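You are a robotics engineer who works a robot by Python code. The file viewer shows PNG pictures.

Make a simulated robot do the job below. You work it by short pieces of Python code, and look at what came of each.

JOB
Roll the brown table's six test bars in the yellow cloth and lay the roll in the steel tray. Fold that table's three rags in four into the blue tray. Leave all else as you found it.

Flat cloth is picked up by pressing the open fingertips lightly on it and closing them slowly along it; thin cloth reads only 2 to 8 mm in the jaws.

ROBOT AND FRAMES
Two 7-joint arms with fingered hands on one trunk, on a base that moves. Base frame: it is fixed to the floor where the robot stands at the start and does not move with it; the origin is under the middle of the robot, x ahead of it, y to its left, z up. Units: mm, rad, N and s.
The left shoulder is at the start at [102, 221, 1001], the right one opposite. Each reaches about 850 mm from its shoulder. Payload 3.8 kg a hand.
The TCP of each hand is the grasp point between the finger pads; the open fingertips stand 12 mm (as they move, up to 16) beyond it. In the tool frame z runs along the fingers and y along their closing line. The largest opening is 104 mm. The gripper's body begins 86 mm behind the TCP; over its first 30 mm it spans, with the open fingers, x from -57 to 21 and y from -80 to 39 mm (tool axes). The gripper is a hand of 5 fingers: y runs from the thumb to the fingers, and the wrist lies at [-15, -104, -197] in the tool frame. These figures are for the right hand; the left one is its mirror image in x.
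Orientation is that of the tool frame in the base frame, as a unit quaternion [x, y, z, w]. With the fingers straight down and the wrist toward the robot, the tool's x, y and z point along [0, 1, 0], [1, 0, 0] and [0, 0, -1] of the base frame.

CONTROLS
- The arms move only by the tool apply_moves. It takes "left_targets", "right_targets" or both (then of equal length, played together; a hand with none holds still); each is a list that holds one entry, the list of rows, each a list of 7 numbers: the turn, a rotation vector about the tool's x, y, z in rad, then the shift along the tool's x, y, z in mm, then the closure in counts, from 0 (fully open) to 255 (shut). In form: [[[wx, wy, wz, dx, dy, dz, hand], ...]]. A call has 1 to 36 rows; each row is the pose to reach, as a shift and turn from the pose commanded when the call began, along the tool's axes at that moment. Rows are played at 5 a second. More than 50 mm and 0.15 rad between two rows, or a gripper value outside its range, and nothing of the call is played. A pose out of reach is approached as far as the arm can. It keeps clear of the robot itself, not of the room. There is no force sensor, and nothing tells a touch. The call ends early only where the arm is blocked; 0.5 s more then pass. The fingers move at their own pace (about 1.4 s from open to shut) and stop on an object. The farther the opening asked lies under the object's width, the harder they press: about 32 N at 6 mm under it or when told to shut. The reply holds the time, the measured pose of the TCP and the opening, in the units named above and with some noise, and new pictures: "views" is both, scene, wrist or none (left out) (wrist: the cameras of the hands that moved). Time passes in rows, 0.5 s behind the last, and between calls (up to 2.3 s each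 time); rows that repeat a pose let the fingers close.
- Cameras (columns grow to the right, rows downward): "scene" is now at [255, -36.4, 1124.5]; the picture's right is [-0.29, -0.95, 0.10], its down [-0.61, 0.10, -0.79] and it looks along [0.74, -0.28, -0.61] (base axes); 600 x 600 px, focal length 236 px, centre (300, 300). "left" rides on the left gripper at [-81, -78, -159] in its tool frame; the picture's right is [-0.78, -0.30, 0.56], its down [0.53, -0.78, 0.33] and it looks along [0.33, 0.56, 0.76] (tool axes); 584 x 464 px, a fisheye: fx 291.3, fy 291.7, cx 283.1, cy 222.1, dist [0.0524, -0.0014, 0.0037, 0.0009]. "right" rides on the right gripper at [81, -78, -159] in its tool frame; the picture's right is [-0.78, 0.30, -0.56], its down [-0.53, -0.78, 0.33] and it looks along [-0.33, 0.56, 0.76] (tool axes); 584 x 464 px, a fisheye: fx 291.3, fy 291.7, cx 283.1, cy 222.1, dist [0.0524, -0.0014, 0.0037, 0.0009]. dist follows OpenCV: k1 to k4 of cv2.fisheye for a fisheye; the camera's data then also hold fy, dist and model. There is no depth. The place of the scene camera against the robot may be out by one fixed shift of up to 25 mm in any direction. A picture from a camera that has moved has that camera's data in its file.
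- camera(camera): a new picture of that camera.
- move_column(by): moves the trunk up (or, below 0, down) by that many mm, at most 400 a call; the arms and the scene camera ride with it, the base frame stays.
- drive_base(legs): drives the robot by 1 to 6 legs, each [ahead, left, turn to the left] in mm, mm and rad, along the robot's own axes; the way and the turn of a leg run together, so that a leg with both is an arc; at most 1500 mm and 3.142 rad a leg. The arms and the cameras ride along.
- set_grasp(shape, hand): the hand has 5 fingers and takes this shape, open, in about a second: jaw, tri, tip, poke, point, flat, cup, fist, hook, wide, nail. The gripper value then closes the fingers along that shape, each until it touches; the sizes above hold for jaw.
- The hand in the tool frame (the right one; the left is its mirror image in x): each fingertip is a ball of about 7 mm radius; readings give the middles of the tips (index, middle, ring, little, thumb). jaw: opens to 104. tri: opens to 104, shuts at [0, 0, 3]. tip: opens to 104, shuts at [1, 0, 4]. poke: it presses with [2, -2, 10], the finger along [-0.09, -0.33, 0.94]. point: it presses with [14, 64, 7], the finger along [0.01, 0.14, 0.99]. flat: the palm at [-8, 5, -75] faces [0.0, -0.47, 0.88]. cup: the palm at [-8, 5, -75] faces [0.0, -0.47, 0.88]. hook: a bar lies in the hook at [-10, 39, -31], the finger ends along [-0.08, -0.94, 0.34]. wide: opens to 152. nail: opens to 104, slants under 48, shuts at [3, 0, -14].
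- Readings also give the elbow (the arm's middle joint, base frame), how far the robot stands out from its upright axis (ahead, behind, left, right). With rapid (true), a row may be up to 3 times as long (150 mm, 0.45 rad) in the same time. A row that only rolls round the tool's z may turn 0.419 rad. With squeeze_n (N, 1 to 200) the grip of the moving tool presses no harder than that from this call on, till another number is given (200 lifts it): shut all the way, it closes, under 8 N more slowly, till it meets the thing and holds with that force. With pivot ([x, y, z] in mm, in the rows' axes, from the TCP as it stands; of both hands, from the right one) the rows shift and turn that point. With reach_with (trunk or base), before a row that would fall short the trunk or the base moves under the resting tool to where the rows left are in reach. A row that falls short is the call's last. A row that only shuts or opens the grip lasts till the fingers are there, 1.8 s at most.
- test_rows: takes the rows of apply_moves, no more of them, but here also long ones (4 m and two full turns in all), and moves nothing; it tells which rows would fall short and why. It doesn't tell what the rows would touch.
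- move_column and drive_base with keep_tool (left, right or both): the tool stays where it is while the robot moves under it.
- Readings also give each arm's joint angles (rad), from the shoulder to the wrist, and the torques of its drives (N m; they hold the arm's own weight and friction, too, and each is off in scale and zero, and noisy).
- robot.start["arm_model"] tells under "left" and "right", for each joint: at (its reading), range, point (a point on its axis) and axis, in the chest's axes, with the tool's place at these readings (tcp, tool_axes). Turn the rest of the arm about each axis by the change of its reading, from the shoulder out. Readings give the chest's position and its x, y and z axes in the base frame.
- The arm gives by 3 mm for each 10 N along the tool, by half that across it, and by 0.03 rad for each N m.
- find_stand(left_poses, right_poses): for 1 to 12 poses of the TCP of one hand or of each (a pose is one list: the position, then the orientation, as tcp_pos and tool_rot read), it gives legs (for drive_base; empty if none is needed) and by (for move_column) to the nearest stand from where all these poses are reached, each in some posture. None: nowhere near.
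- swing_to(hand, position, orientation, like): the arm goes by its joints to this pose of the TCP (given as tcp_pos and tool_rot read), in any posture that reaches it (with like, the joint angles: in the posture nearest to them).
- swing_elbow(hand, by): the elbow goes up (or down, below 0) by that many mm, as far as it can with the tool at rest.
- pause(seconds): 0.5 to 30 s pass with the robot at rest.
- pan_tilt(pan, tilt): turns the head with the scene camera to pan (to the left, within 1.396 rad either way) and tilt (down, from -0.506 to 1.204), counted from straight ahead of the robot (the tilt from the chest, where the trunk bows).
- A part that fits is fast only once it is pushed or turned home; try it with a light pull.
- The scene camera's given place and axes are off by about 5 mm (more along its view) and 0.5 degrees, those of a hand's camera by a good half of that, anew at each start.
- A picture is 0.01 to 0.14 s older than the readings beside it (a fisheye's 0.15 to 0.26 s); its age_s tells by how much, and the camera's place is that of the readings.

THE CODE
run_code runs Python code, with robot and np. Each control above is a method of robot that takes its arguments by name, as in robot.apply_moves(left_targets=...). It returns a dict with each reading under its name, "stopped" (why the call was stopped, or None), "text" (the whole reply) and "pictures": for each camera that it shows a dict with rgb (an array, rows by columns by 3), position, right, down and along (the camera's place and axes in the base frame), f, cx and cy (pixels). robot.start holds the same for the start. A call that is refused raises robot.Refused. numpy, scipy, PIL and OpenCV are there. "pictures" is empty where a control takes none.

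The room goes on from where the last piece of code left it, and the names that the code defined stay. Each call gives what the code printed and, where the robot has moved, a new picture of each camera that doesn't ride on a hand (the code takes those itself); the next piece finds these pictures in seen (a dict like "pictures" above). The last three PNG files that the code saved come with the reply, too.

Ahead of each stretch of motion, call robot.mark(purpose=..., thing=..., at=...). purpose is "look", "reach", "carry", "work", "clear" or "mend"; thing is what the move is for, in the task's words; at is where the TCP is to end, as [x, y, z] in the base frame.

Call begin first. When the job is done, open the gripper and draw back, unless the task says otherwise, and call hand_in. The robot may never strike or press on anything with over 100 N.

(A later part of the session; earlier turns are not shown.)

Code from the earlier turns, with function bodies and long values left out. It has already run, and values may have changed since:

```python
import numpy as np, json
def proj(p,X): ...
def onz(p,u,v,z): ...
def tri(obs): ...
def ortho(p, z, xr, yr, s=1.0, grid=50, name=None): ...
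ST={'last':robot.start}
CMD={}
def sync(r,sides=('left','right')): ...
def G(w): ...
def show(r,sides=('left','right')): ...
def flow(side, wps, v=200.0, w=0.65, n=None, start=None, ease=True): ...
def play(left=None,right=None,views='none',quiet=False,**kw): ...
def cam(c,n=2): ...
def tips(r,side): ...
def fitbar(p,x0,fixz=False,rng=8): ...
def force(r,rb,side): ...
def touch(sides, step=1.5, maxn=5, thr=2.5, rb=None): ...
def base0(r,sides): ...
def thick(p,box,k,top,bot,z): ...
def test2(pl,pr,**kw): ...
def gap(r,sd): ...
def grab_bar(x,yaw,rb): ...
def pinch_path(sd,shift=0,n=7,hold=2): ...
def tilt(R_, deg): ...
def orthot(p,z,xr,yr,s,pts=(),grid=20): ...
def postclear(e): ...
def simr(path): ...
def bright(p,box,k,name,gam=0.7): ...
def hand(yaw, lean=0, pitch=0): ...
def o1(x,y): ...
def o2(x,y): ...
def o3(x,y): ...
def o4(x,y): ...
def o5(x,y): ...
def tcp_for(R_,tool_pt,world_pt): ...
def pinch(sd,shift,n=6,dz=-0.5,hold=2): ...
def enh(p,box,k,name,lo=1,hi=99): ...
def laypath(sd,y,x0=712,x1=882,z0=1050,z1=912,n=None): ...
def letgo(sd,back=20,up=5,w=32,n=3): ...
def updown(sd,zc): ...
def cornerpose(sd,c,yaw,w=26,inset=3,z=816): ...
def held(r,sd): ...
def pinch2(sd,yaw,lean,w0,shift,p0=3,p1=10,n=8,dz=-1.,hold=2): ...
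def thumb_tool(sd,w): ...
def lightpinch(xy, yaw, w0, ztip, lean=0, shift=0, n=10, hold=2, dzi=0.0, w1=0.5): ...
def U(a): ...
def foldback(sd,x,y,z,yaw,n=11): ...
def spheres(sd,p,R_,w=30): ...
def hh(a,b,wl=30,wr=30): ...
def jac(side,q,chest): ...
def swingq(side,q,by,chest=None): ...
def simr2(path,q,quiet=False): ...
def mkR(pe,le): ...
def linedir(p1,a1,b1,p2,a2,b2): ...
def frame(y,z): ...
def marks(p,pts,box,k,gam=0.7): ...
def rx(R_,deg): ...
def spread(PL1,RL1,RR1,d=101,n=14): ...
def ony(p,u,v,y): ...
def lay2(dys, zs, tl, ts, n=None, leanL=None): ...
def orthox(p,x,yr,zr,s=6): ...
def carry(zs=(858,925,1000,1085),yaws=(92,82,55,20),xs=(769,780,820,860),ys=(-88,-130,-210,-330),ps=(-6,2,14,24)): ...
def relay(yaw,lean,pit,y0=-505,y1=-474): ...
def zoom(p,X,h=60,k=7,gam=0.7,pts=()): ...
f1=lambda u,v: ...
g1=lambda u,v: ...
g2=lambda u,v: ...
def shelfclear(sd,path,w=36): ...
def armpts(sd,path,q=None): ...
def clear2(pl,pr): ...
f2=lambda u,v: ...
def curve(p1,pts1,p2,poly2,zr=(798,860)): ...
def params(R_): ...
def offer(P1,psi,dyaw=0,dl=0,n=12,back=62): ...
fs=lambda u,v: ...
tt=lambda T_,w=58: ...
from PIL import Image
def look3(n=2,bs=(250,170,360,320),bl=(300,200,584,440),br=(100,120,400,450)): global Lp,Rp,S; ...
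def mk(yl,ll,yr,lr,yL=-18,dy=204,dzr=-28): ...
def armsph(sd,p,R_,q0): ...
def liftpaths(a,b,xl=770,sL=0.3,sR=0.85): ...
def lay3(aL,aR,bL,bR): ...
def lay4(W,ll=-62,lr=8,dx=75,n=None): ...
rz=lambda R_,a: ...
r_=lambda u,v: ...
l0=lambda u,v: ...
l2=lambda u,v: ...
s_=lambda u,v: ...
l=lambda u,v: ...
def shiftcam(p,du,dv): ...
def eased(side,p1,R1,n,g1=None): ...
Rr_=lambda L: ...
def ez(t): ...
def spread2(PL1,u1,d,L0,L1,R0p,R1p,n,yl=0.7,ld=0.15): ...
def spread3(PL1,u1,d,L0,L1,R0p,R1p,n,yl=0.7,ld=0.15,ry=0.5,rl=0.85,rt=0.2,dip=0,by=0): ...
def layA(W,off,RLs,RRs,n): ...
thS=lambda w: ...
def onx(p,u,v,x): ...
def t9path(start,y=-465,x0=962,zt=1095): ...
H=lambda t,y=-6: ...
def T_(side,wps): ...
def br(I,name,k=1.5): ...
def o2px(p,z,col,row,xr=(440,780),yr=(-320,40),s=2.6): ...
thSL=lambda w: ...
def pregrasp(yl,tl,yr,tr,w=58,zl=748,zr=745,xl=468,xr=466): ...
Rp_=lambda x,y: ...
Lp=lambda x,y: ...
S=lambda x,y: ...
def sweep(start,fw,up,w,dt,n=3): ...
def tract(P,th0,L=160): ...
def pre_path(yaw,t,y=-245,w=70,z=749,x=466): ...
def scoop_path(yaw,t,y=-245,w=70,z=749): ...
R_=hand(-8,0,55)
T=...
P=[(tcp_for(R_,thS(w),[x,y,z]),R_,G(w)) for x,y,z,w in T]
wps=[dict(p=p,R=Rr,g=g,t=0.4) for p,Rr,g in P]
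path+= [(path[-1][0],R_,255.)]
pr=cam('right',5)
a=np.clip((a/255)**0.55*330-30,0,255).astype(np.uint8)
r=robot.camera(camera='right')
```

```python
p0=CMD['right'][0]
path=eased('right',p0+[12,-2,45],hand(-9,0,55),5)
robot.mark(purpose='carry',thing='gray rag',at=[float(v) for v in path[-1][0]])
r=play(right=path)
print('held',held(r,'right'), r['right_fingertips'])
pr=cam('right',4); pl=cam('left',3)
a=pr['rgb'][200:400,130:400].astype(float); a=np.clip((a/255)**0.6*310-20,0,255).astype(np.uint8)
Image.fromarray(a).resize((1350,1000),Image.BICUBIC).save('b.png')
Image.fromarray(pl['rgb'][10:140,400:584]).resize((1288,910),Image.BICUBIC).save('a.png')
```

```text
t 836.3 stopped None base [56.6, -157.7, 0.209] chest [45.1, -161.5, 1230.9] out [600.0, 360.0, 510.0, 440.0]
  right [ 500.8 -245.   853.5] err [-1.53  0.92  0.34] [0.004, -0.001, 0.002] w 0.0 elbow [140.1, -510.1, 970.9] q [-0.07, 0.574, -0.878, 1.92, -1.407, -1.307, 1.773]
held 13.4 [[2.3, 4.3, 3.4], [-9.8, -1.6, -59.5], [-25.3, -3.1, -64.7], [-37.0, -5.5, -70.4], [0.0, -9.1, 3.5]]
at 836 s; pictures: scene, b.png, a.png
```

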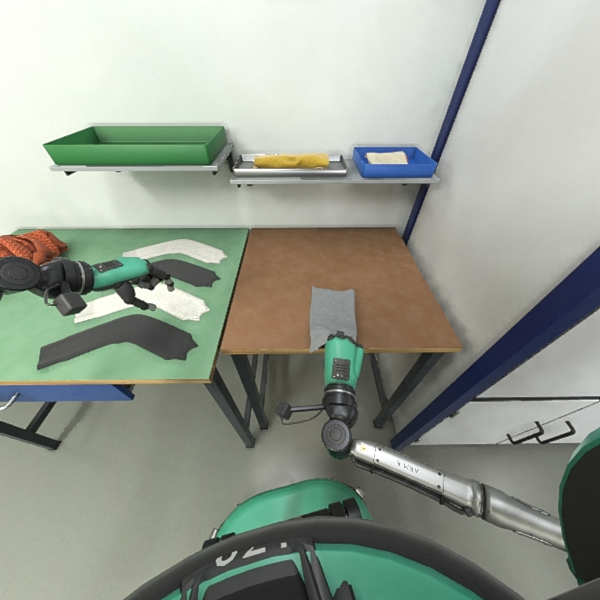

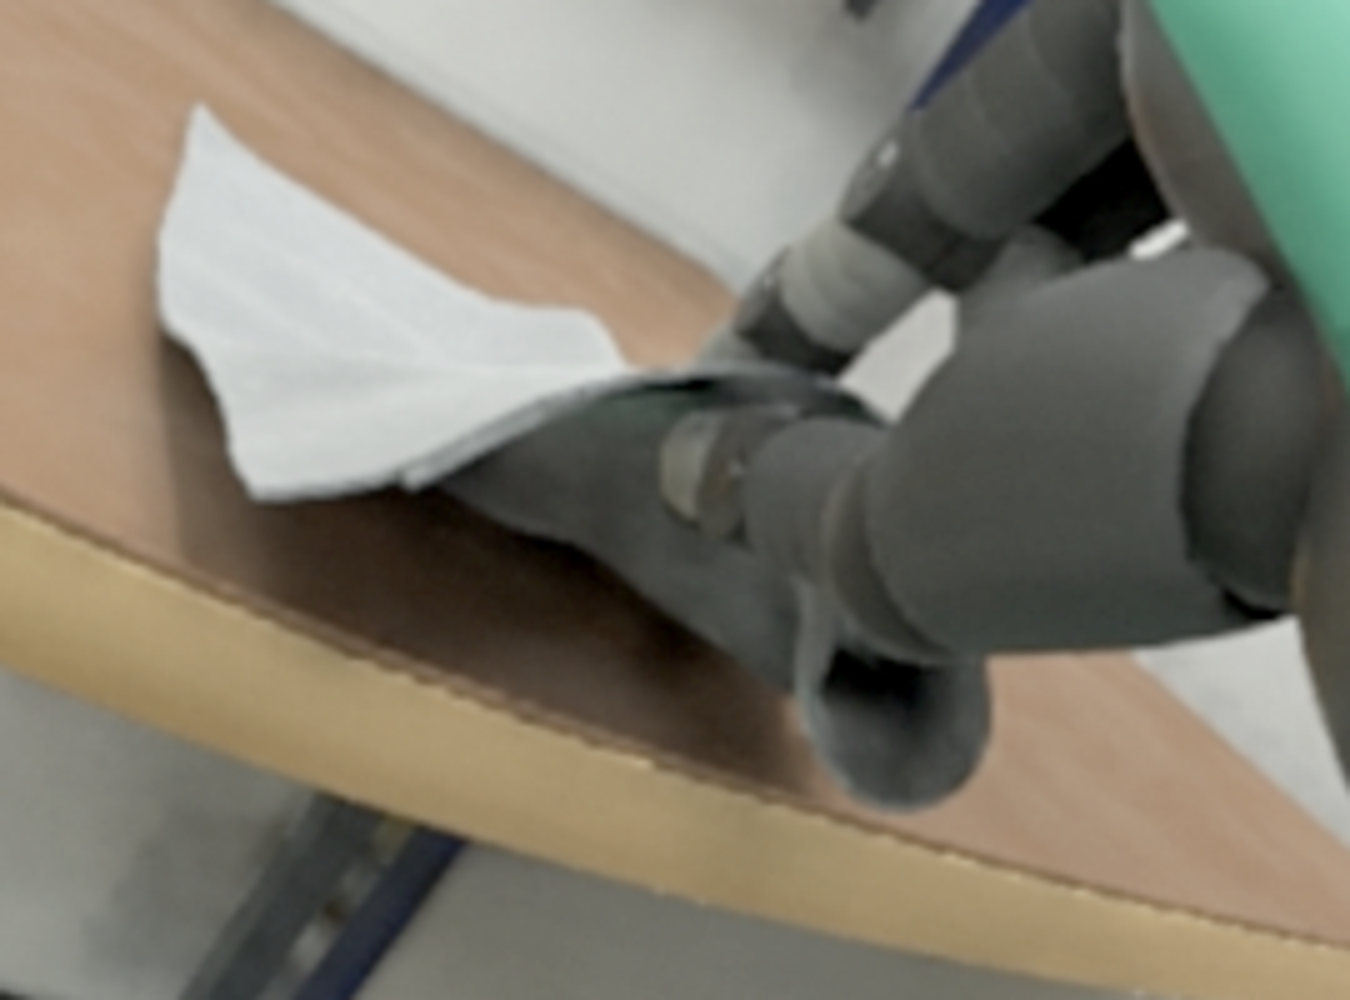

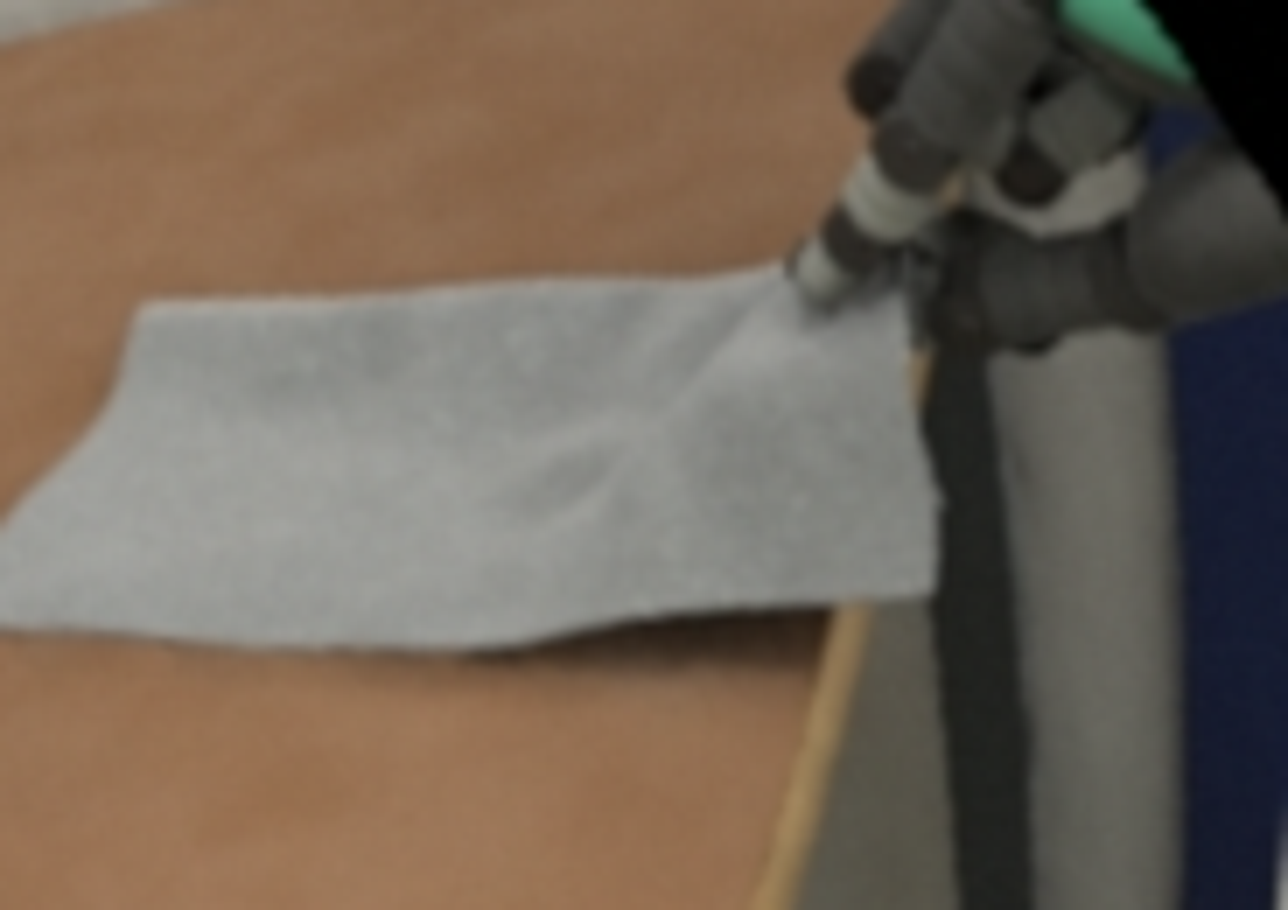

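```python
q=np.array(ST['last']['right_joint angles'])
def liftpath(yend,dip=-28):
    wps=[dict(p=[555,-255,960],R=hand(-17,0,51)),dict(p=[610,-290,1090],R=hand(dip,0,48)),dict(p=[660,(yend-290)/2,1190],R=hand(dip*0.7,0,42)),dict(p=[690,yend,1240],R=H(34))]
    return flow('right',wps,v=150,w=0.5)
for yend in(-400,-430,-457):
    for dip in(-15,-28,-36):
        P=liftpath(yend,dip); print(yend,dip,len(P),end=' '); m,qe=simr2(P,q)
```

```text
-400 -15 16 clear 153 at [ 340.24 -499.82 1072.95] end elbow [ 340.24 -499.82 1072.95] q [0.81, 0.62, -0.03, 2.01, 0.25, -1.52, 0.4] worst 0.0
-400 -28 16 clear 187 at [ 348.85 -455.18 1055.19] end elbow [ 348.85 -455.18 1055.19] q [0.81, 0.44, 0.06, 2.01, 0.14, -1.55, 0.24] worst 0.1
-400 -36 17 clear 205 at [ 351.92 -433.75 1050.04] end elbow [ 351.92 -433.75 1050.04] q [0.82, 0.36, 0.1, 2.01, 0.08, -1.56, 0.17] worst 0.0
-430 -15 17 clear 146 at [ 329.07 -519.34 1075.6 ] end elbow [ 329.07 -519.34 1075.6 ] q [0.76, 0.69, 0.03, 2.0, 0.33, -1.48, 0.38] worst 0.0
-430 -28 17 clear 174 at [ 341.89 -473.78 1056.57] end elbow [ 341.89 -473.78 1056.57] q [0.78, 0.5, 0.12, 2.0, 0.21, -1.53, 0.22] worst 0.1
-430 -36 17 clear 191 at [ 346.88 -451.82 1051.13] end elbow [ 346.88 -451.82 1051.13] q [0.8, 0.42, 0.16, 2.0, 0.16, -1.54, 0.14] worst 0.1
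-457 -15 17 clear 143 at [ 318.41 -535.64 1078.72] end elbow [ 318.41 -535.64 1078.72] q [0.73, 0.74, 0.09, 1.98, 0.4, -1.44, 0.36] worst 0.0
-457 -28 17 clear 165 at [ 335.09 -489.61 1058.51] end elbow [ 335.09 -489.61 1058.51] q [0.76, 0.55, 0.18, 1.98, 0.28, -1.5, 0.19] worst 0.1
-457 -36 18 clear 179 at [ 341.69 -467.92 1052.93] end elbow [ 341.69 -467.92 1052.93] q [0.78, 0.47, 0.22, 1.98, 0.23, -1.52, 0.12] worst 0.1
at 836 s; pictures: none, as the robot has not moved
```

```python
wps=[dict(p=[555,-255,960],R=hand(-17,0,51)),dict(p=[612,-285,1090],R=hand(-30,0,48)),dict(p=[660,-372,1190],R=hand(-21,0,42)),dict(p=[684,-440,1235],R=hand(-7,0,36)),dict(p=[688,-457,1243],R=hand(-3,0,34),t=0.6)]
P=flow('right',wps,v=130,w=0.45)
m,qe=simr2(P,q)
if test2([tuple(CMD['left'])],P) and m>105:
    robot.mark(purpose='carry',thing='gray rag',at=[688,-457,1243])
    r=play(right=P)
    print('held',held(r,'right'))
    pr=cam('right',3); pl=cam('left',3); ps=cam('scene',3)
    Image.fromarray(pr['rgb']).resize((1168,928),Image.LANCZOS).save('b.png')
    Image.fromarray(ps['rgb'][60:360,250:550]).resize((1050,1050),Image.BICUBIC).save('a.png')
    Image.fromarray(pl['rgb']).resize((1168,928),Image.LANCZOS).save('c.png')
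```

```text
clear 166 at [ 336.41 -487.   1058.3 ] end elbow [ 336.41 -487.   1058.3 ] q [0.76, 0.54, 0.22, 1.97, 0.34, -1.5, 0.13] worst 0.0
22 every row is in reach
t 841.2 stopped None base [56.6, -157.8, 0.209] chest [45.2, -161.7, 1230.4] out [600.0, 360.0, 510.0, 470.0]
  right [ 686.5 -457.6 1243.5] err [-1.5 -0.6  0.5] [-0.004, 0.001, -0.0] w 0.0 elbow [335.9, -489.2, 1057.9] q [0.761, 0.546, 0.22, 1.979, 0.344, -1.503, 0.136]
held 13.4
at 844 s; pictures: scene, b.png, a.png, c.png
```

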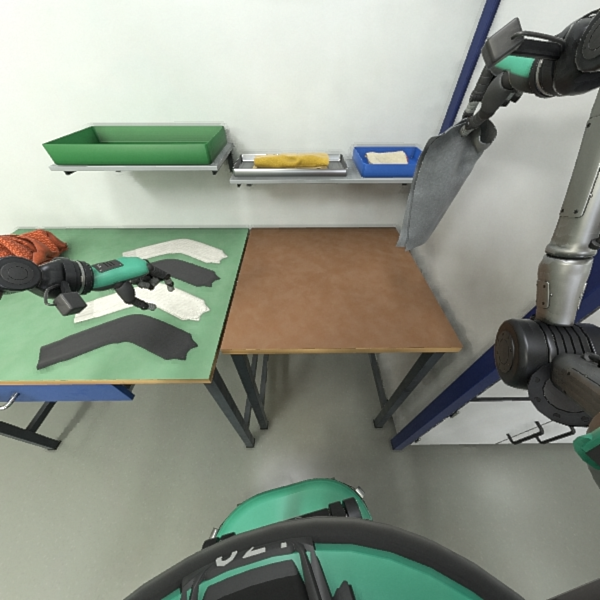

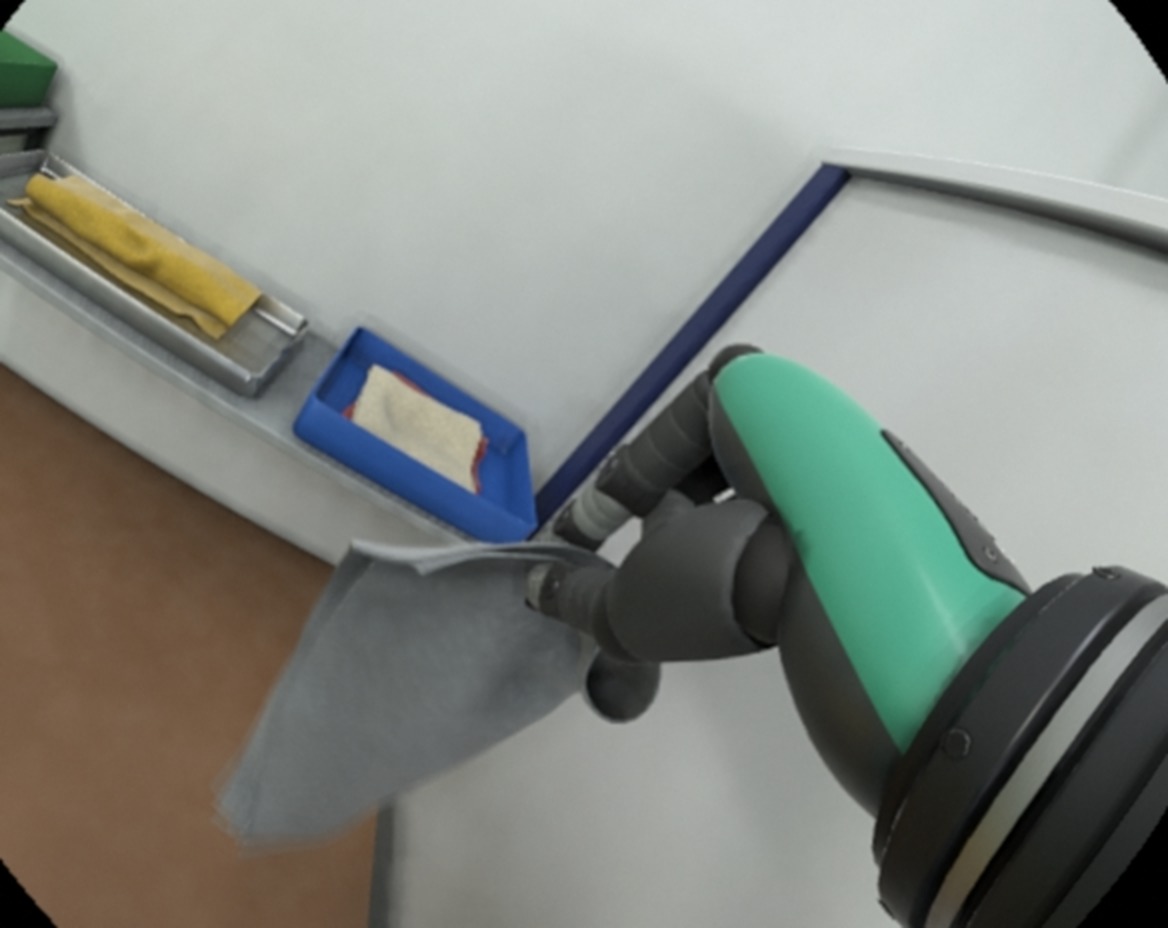

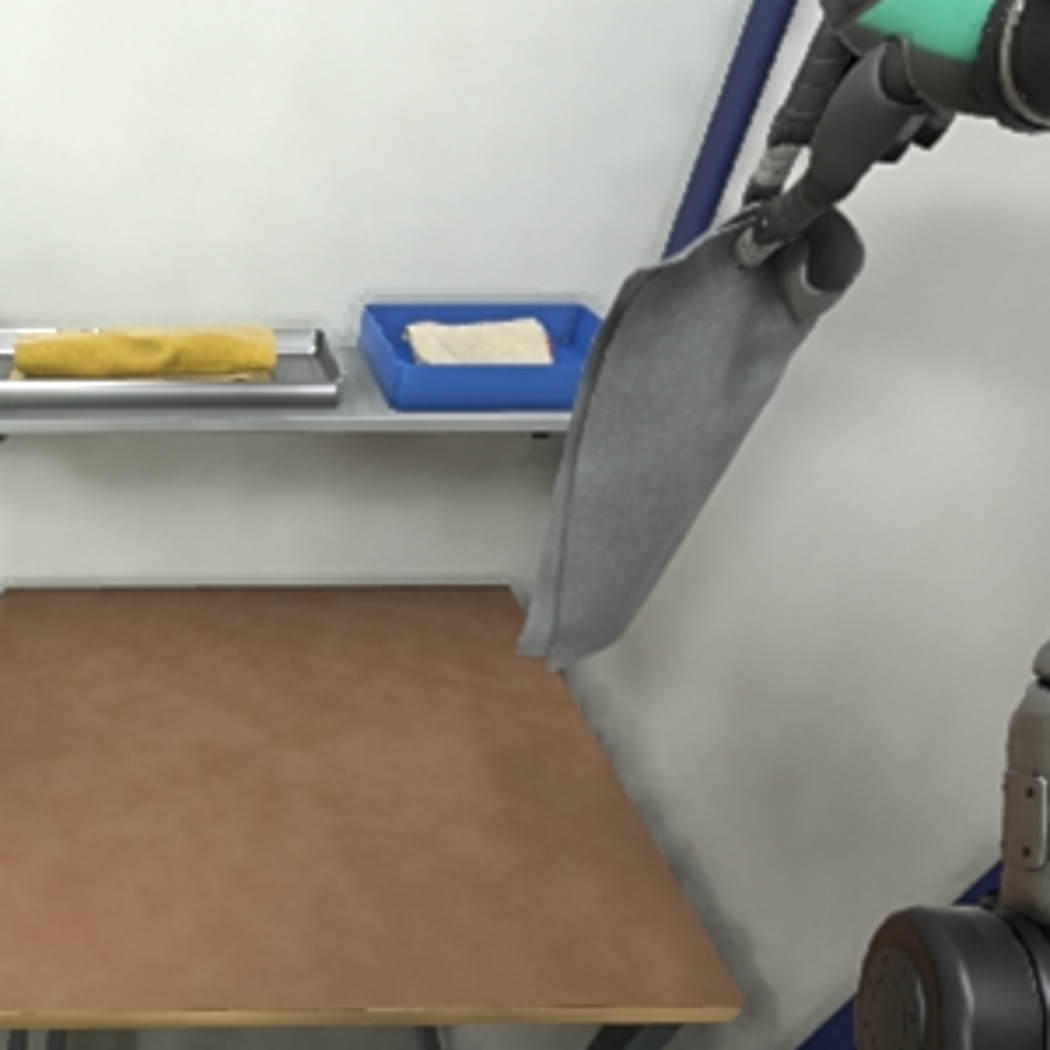

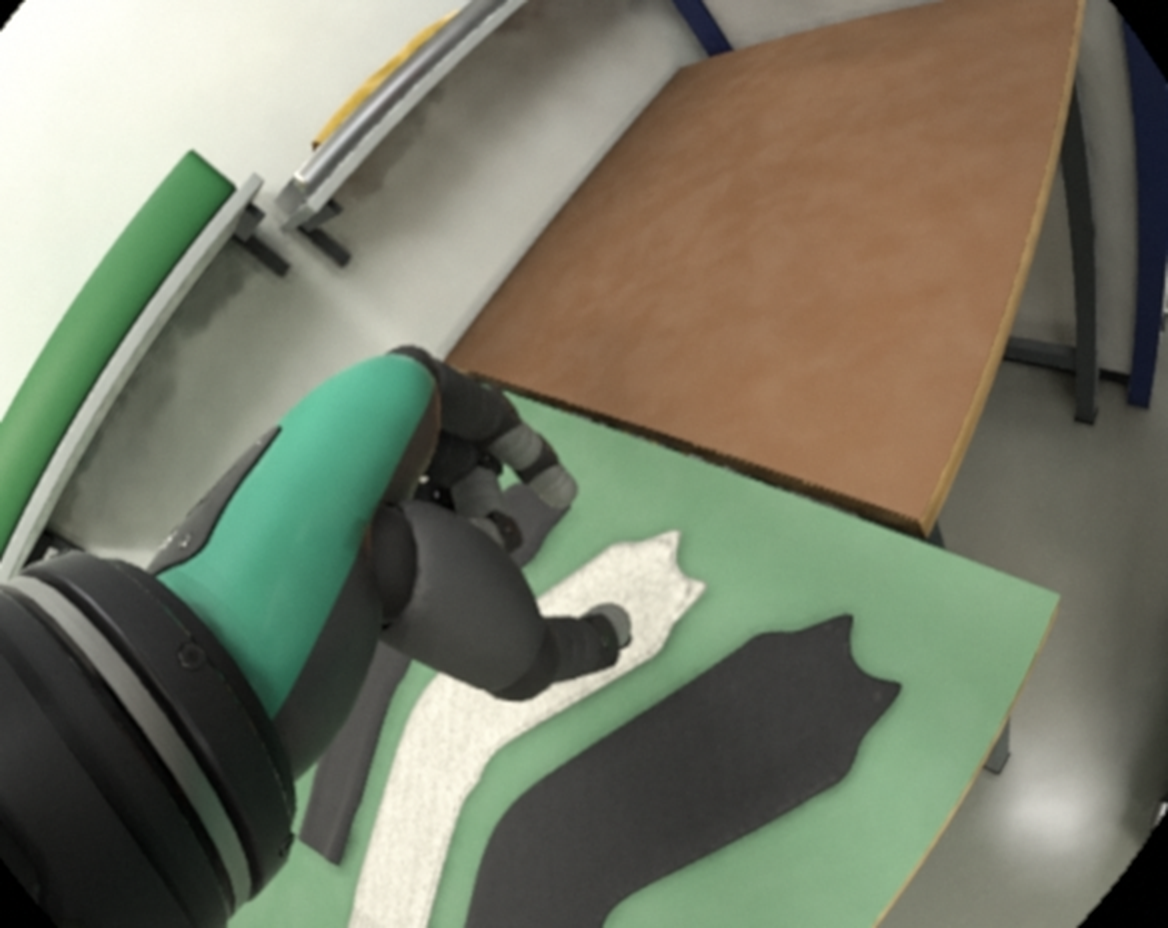

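```python
h=ST['last']['robot x, y, heading'][2]; dw=np.array([198.,2.])
leg=[float(dw@[np.cos(h),np.sin(h)]),float(dw@[-np.sin(h),np.cos(h)]),0.]
robot.mark(purpose='carry',thing='gray rag',at=[886,-455,1243])
r=robot.drive_base(legs=[leg]); ST['last']=r; sync(r); show(r,('left','right'))
print('held',held(r,'right'),CMD['right'][2])
pr=cam('right',1); ps=cam('scene',1)
Image.fromarray(pr['rgb']).resize((1168,928),Image.LANCZOS).save('b.png')
Image.fromarray(ps['rgb'][60:360,250:550]).resize((1050,1050),Image.BICUBIC).save('a.png')
```

```text
t 846.2 stopped None base [259.2, -152.8, 0.2] chest [248.7, -160.7, 1230.4] out [600.0, 360.0, 510.0, 470.0]
  left [761.9 151.7 950.6] err [0. 0. 0.] [0.0, 0.0, 0.0] w 40.7 elbow [321.9, 299.0, 1070.9] q [0.606, 0.873, -0.52, 1.682, 1.381, -0.922, -0.485]
  right [ 890.5 -456.3 1242.8] err [0. 0. 0.] [0.0, 0.0, 0.0] w 0.0 elbow [539.0, -487.8, 1058.8] q [0.764, 0.548, 0.216, 1.974, 0.344, -1.508, 0.138]
held 13.4 255.0
at 847 s; pictures: scene, b.png, a.png
```

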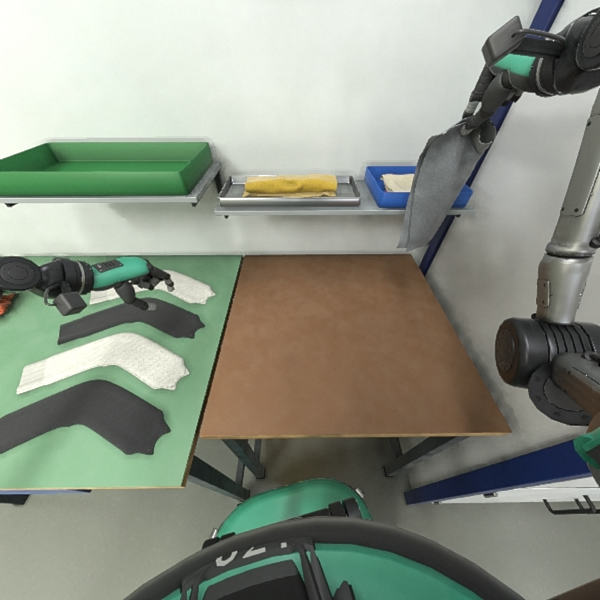

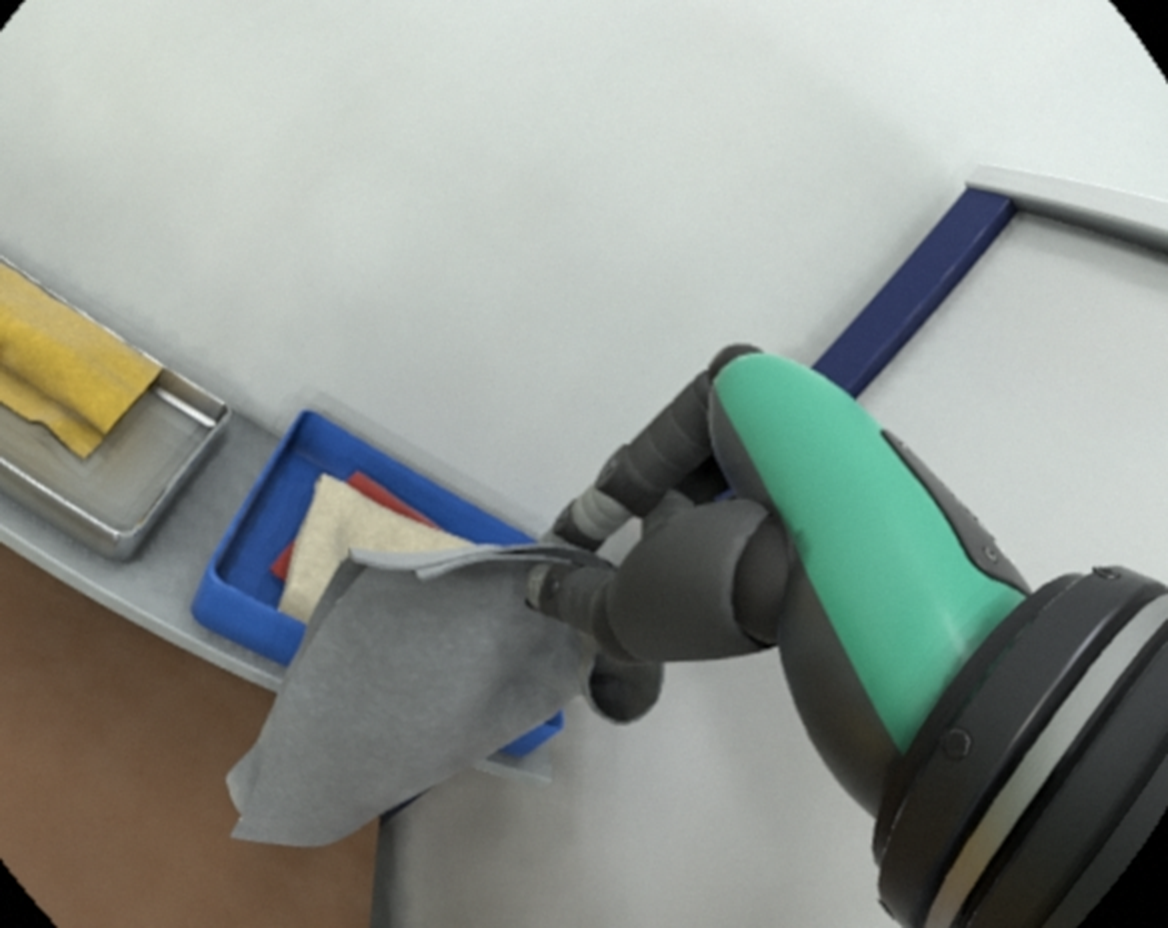

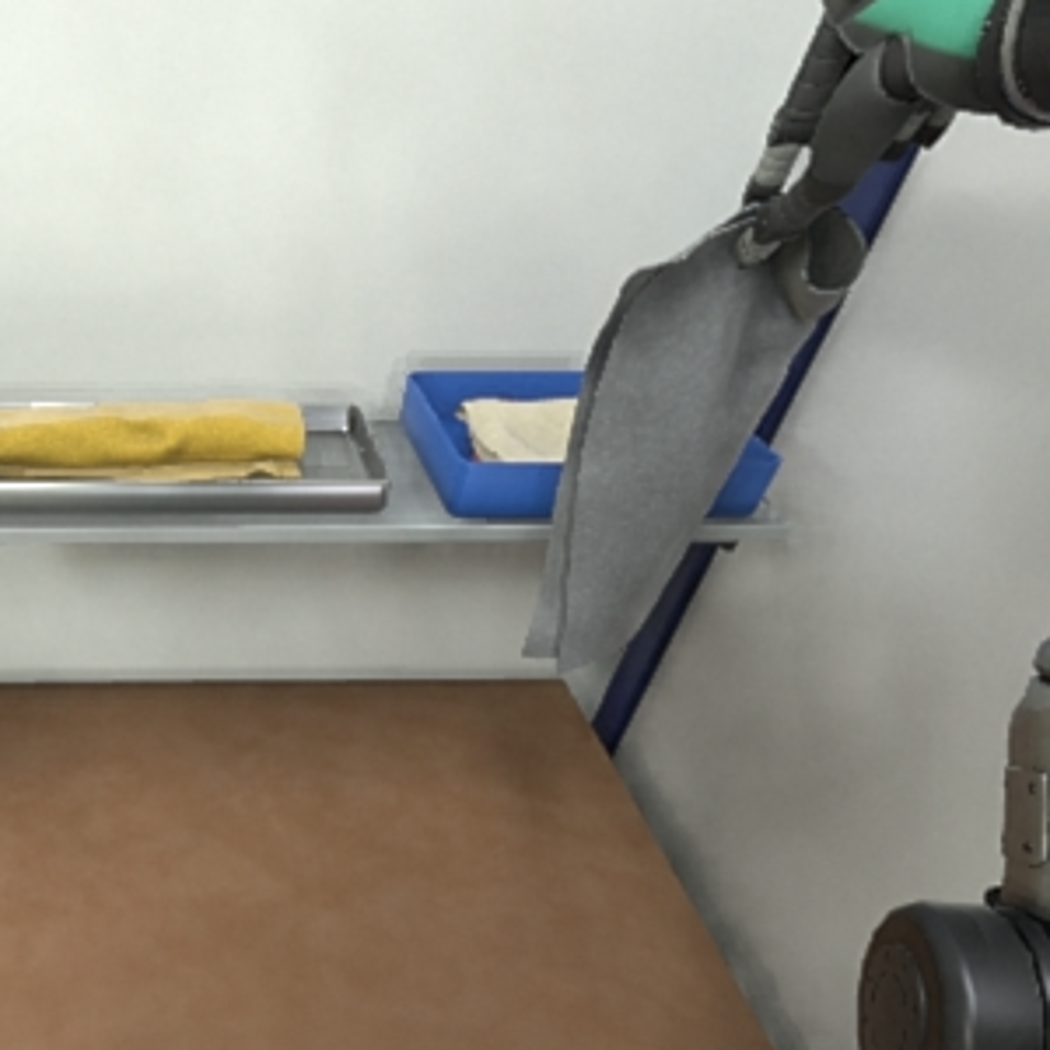

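```python
S=lambda u,v:(ps,250+u/3.5,60+v/3.5)
Rr_=lambda u,v:(pr,u/2,v/2)
for nm,a,b in [('tail bottom-layer L',S(558,675),Rr_(232,837)),('tail top-layer L',S(524,655),Rr_(228,778)),('head top L',S(635,272),Rr_(350,550)),('rim near L',S(458,462),Rr_(212,565)),('rim far L',S(408,373),Rr_(305,410)),('rim near R',S(780,457),Rr_(562,712)),('cream far L',S(462,402),Rr_(322,476)),('tail R',S(620,652),Rr_(335,845))]:
    X,e=tri([a,b]); print(nm,np.round(X),e)
for nm,(u,v) in dict(nl=(212,565),fl=(305,410),nr=(562,712)).items(): print(nm,np.round(onz(pr,u/2,v/2,1109)))
I=ortho(pr,1100,(900,1160),(-620,-320),3,50,'a.png')
```

```text
tail bottom-layer L [ 867. -433.  992.] [5.2, 5.2]
tail top-layer L [ 904. -423.  984.] [5.2, 5.2]
head top L [ 863. -393. 1231.] [0.5, 0.5]
rim near L [ 948. -359. 1105.] [0.2, 0.2]
rim far L [1115. -359. 1109.] [0.1, 0.1]
rim near R [ 958. -582. 1104.] [1.3, 1.3]
cream far L [1063. -391. 1104.] [0.5, 0.5]
tail R [ 884. -486.  998.] [0.2, 0.2]
nl [ 945. -359. 1109.]
fl [1114. -359. 1109.]
nr [ 954. -576. 1109.]
at 847 s; pictures: a.png
```

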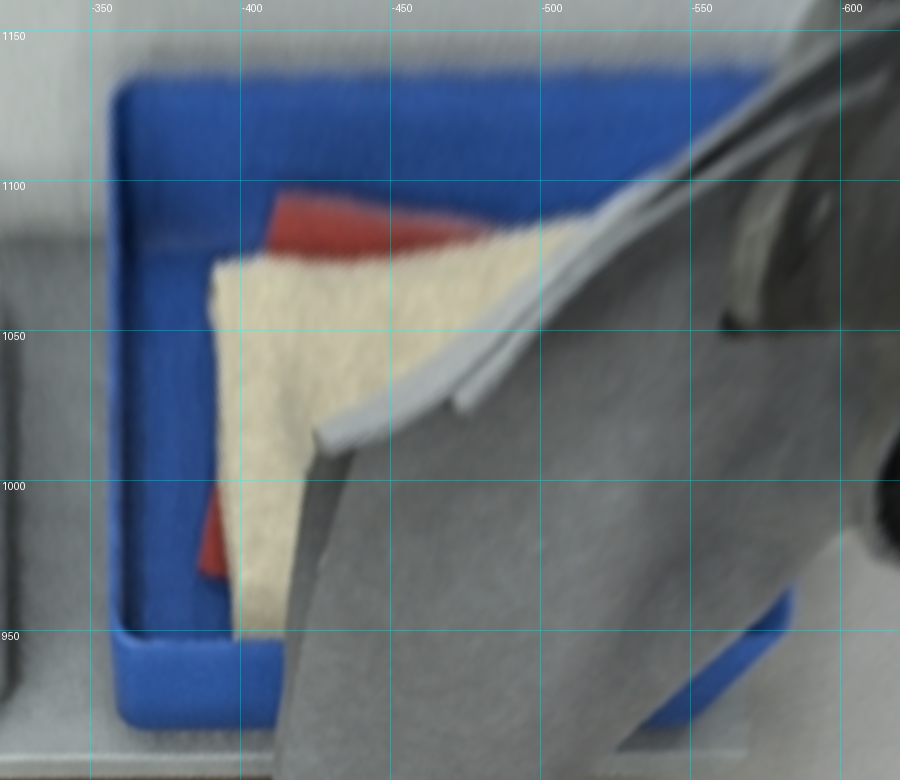

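```python
pr=cam('right',1); ps=cam('scene',1); pl=cam('left',1)
a=pr['rgb'][250:450,90:350].astype(float); a=np.clip((a-40)*2.0,0,255).astype(np.uint8)
Image.fromarray(a).resize((1300,1000),Image.BICUBIC).save('b.png')
a=ps['rgb'][105:265,380:520].astype(float); a=np.clip((a-40)*1.7,0,255).astype(np.uint8)
Image.fromarray(a).resize((980,1120),Image.BICUBIC).save('a.png')
Image.fromarray(pl['rgb']).resize((1168,928),Image.LANCZOS).save('c.png')
for uv in [(232,837),(228,778),(335,845),(380,815),(450,780)]: print(uv,np.round(onz(pr,uv[0]/2,uv[1]/2,992)))
print(pr['position'],ps['position'])
```

```text
(232, 837) [ 871. -428.  992.]
(228, 778) [ 904. -417.  992.]
(335, 845) [ 886. -489.  992.]
(380, 815) [ 915. -516.  992.]
(450, 780) [ 959. -567.  992.]
[ 742.1  -367.47 1333.88] [ 384.53 -158.71 1332.23]
at 849 s; pictures: b.png, a.png, c.png
```

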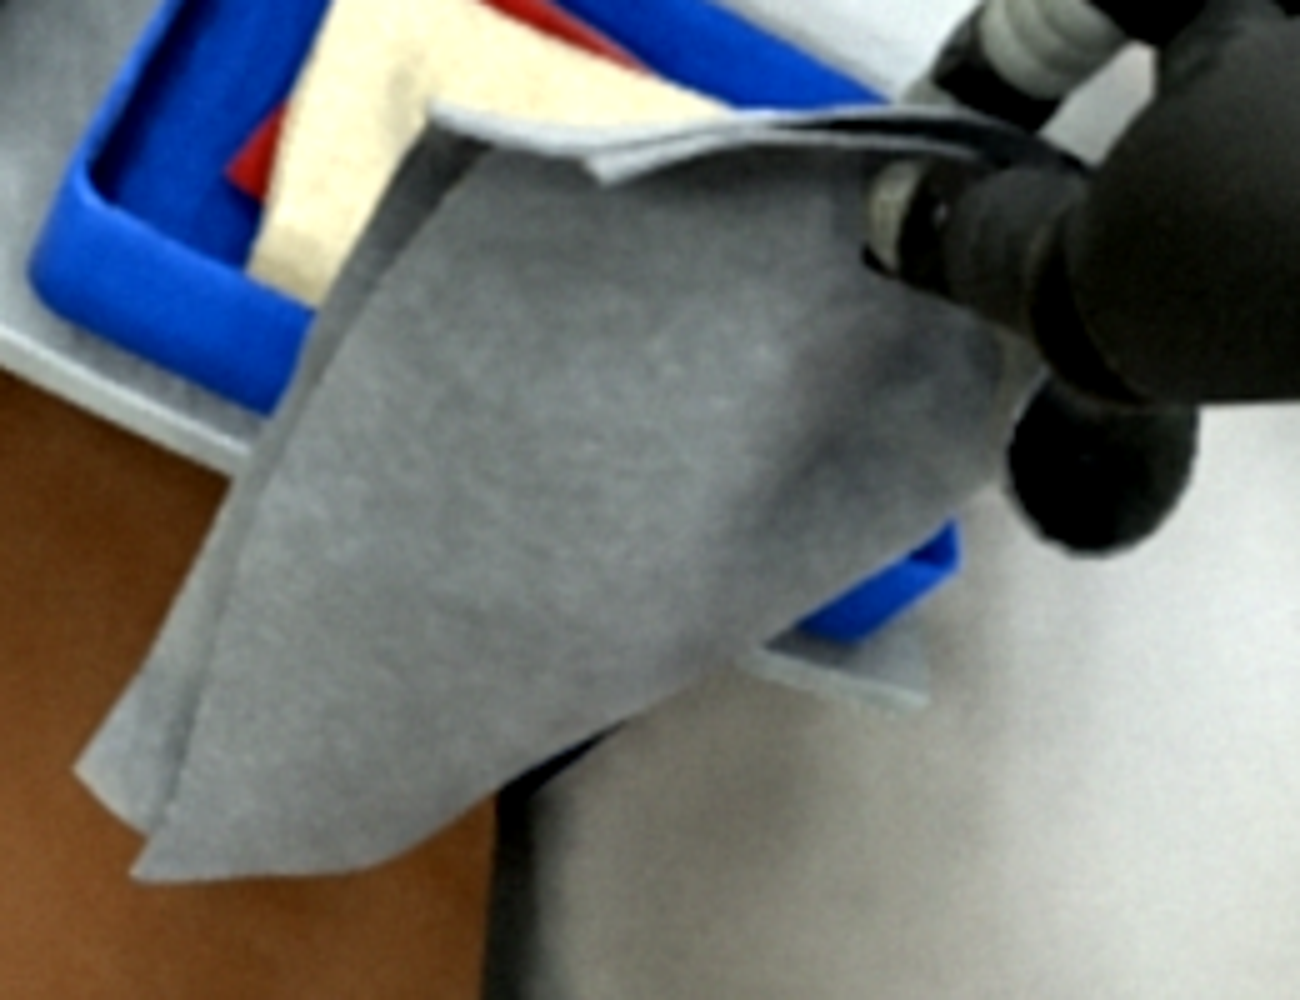

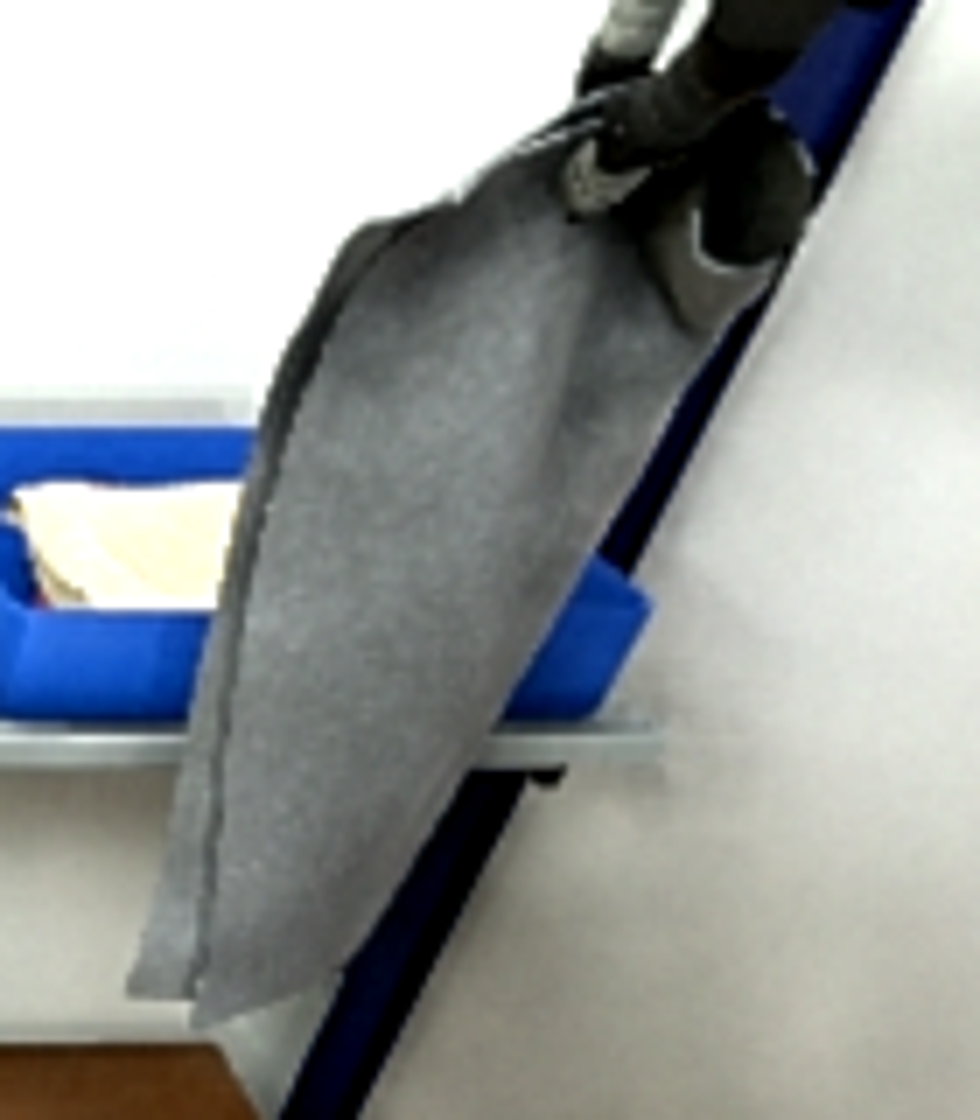

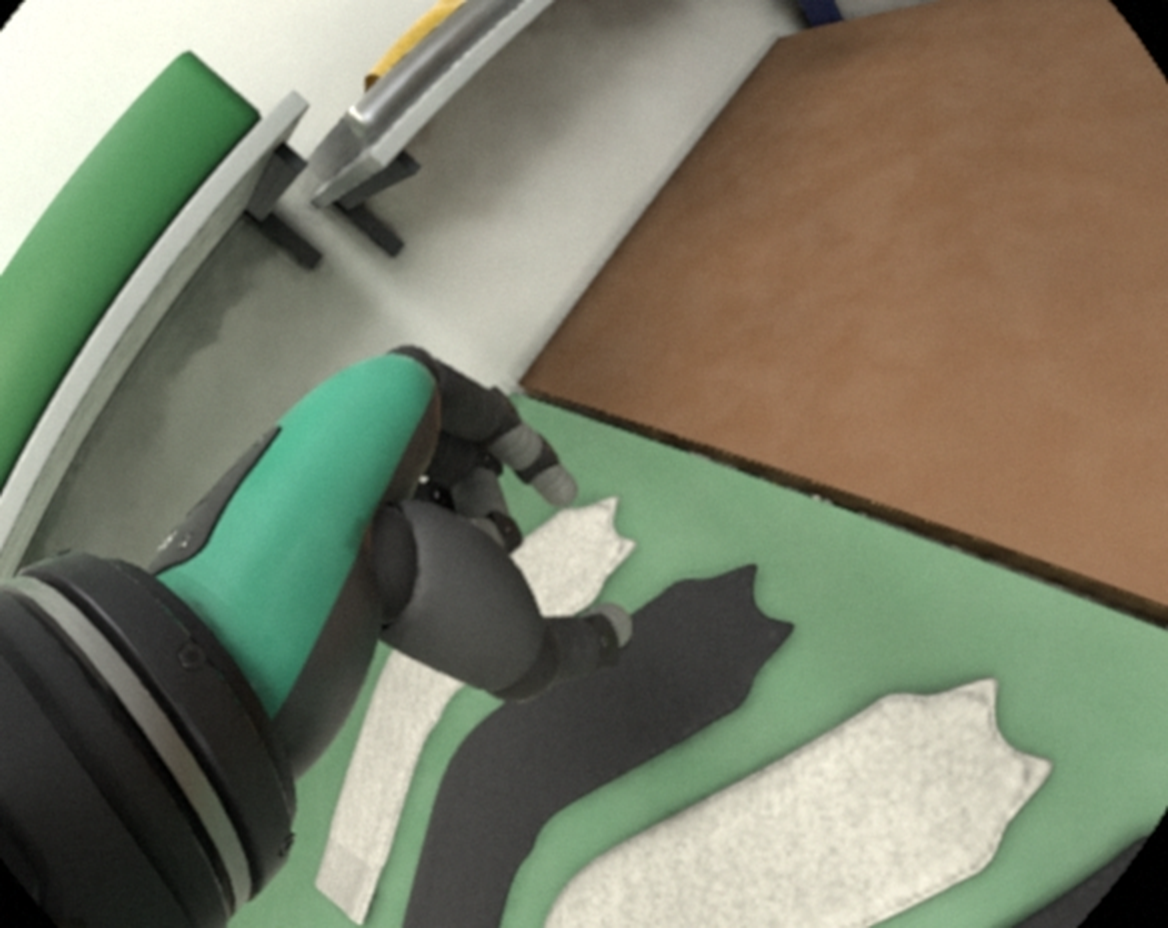

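```python
q=np.array(ST['last']['right_joint angles'])
Y=-456
def dragpath(yw):
    wps=[dict(p=[917,Y,1183],R=hand(-4,0,30)),dict(p=[990,Y,1157],R=hand(-4,0,24)),dict(p=[1068,Y,1163],R=hand(yw,0,25)),dict(p=[1085,Y,1198],R=hand(yw,0,28),v=60),dict(p=[1087,Y,1240],R=hand(yw,0,31),v=50)]
    return flow('right',wps,v=85,w=0.4)
for yw in(-3,0):
    P=dragpath(yw); simr2(P,q); test2([tuple(CMD['left'])],P)
```

```text
clear 135 at [ 533.02 -486.63 1049.72] end elbow [ 614.62 -433.51 1185.27] q [1.37, 0.43, -0.06, 0.89, 0.23, -1.02, -0.02] worst 0.1
21 every row is in reach
clear 135 at [ 533.02 -486.63 1049.72] end elbow [ 614.3  -436.57 1187.95] q [1.37, 0.44, -0.04, 0.87, 0.3, -1.01, -0.1] worst 0.1
21 every row is in reach
at 849 s; pictures: scene
```

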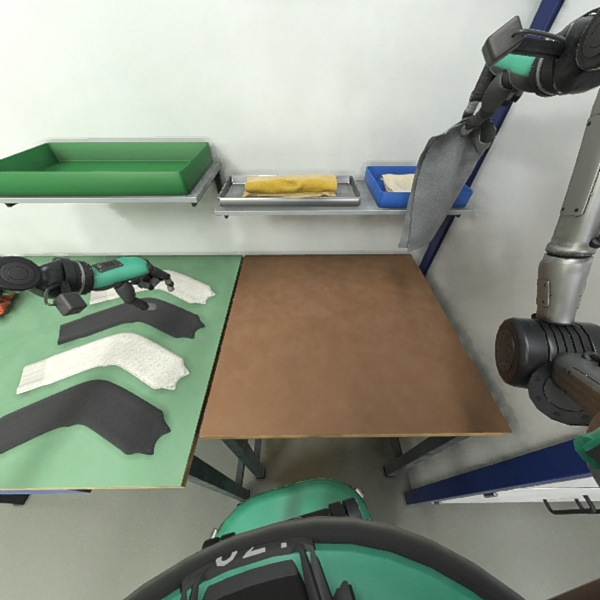

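```python
P=dragpath(-1)
robot.mark(purpose='work',thing='gray rag',at=[1087,Y,1240])
r=play(right=P)
print('held',held(r,'right'))
def looks():
    global pr,ps
    pr=cam('right',2); ps=cam('scene',2)
    Image.fromarray(pr['rgb']).resize((1168,928),Image.LANCZOS).save('b.png')
    Image.fromarray(ps['rgb'][90:250,330:510]).resize((1080,960),Image.BICUBIC).save('a.png')
    ortho(pr,1106,(880,1160),(-620,-320),3,50,'c.png')
looks()
```

```text
t 853.4 stopped None base [259.0, -152.8, 0.2] chest [247.5, -160.6, 1230.4] out [770.0, 360.0, 510.0, 520.0]
  right [1085.9 -456.1 1240.3] err [-1.1 -0.1  0.3] [-0.004, 0.0, 0.0] w 0.0 elbow [613.1, -436.1, 1186.1] q [1.367, 0.433, -0.045, 0.885, 0.279, -1.011, -0.073]
held 13.4
at 854 s; pictures: scene, b.png, a.png, c.png
```

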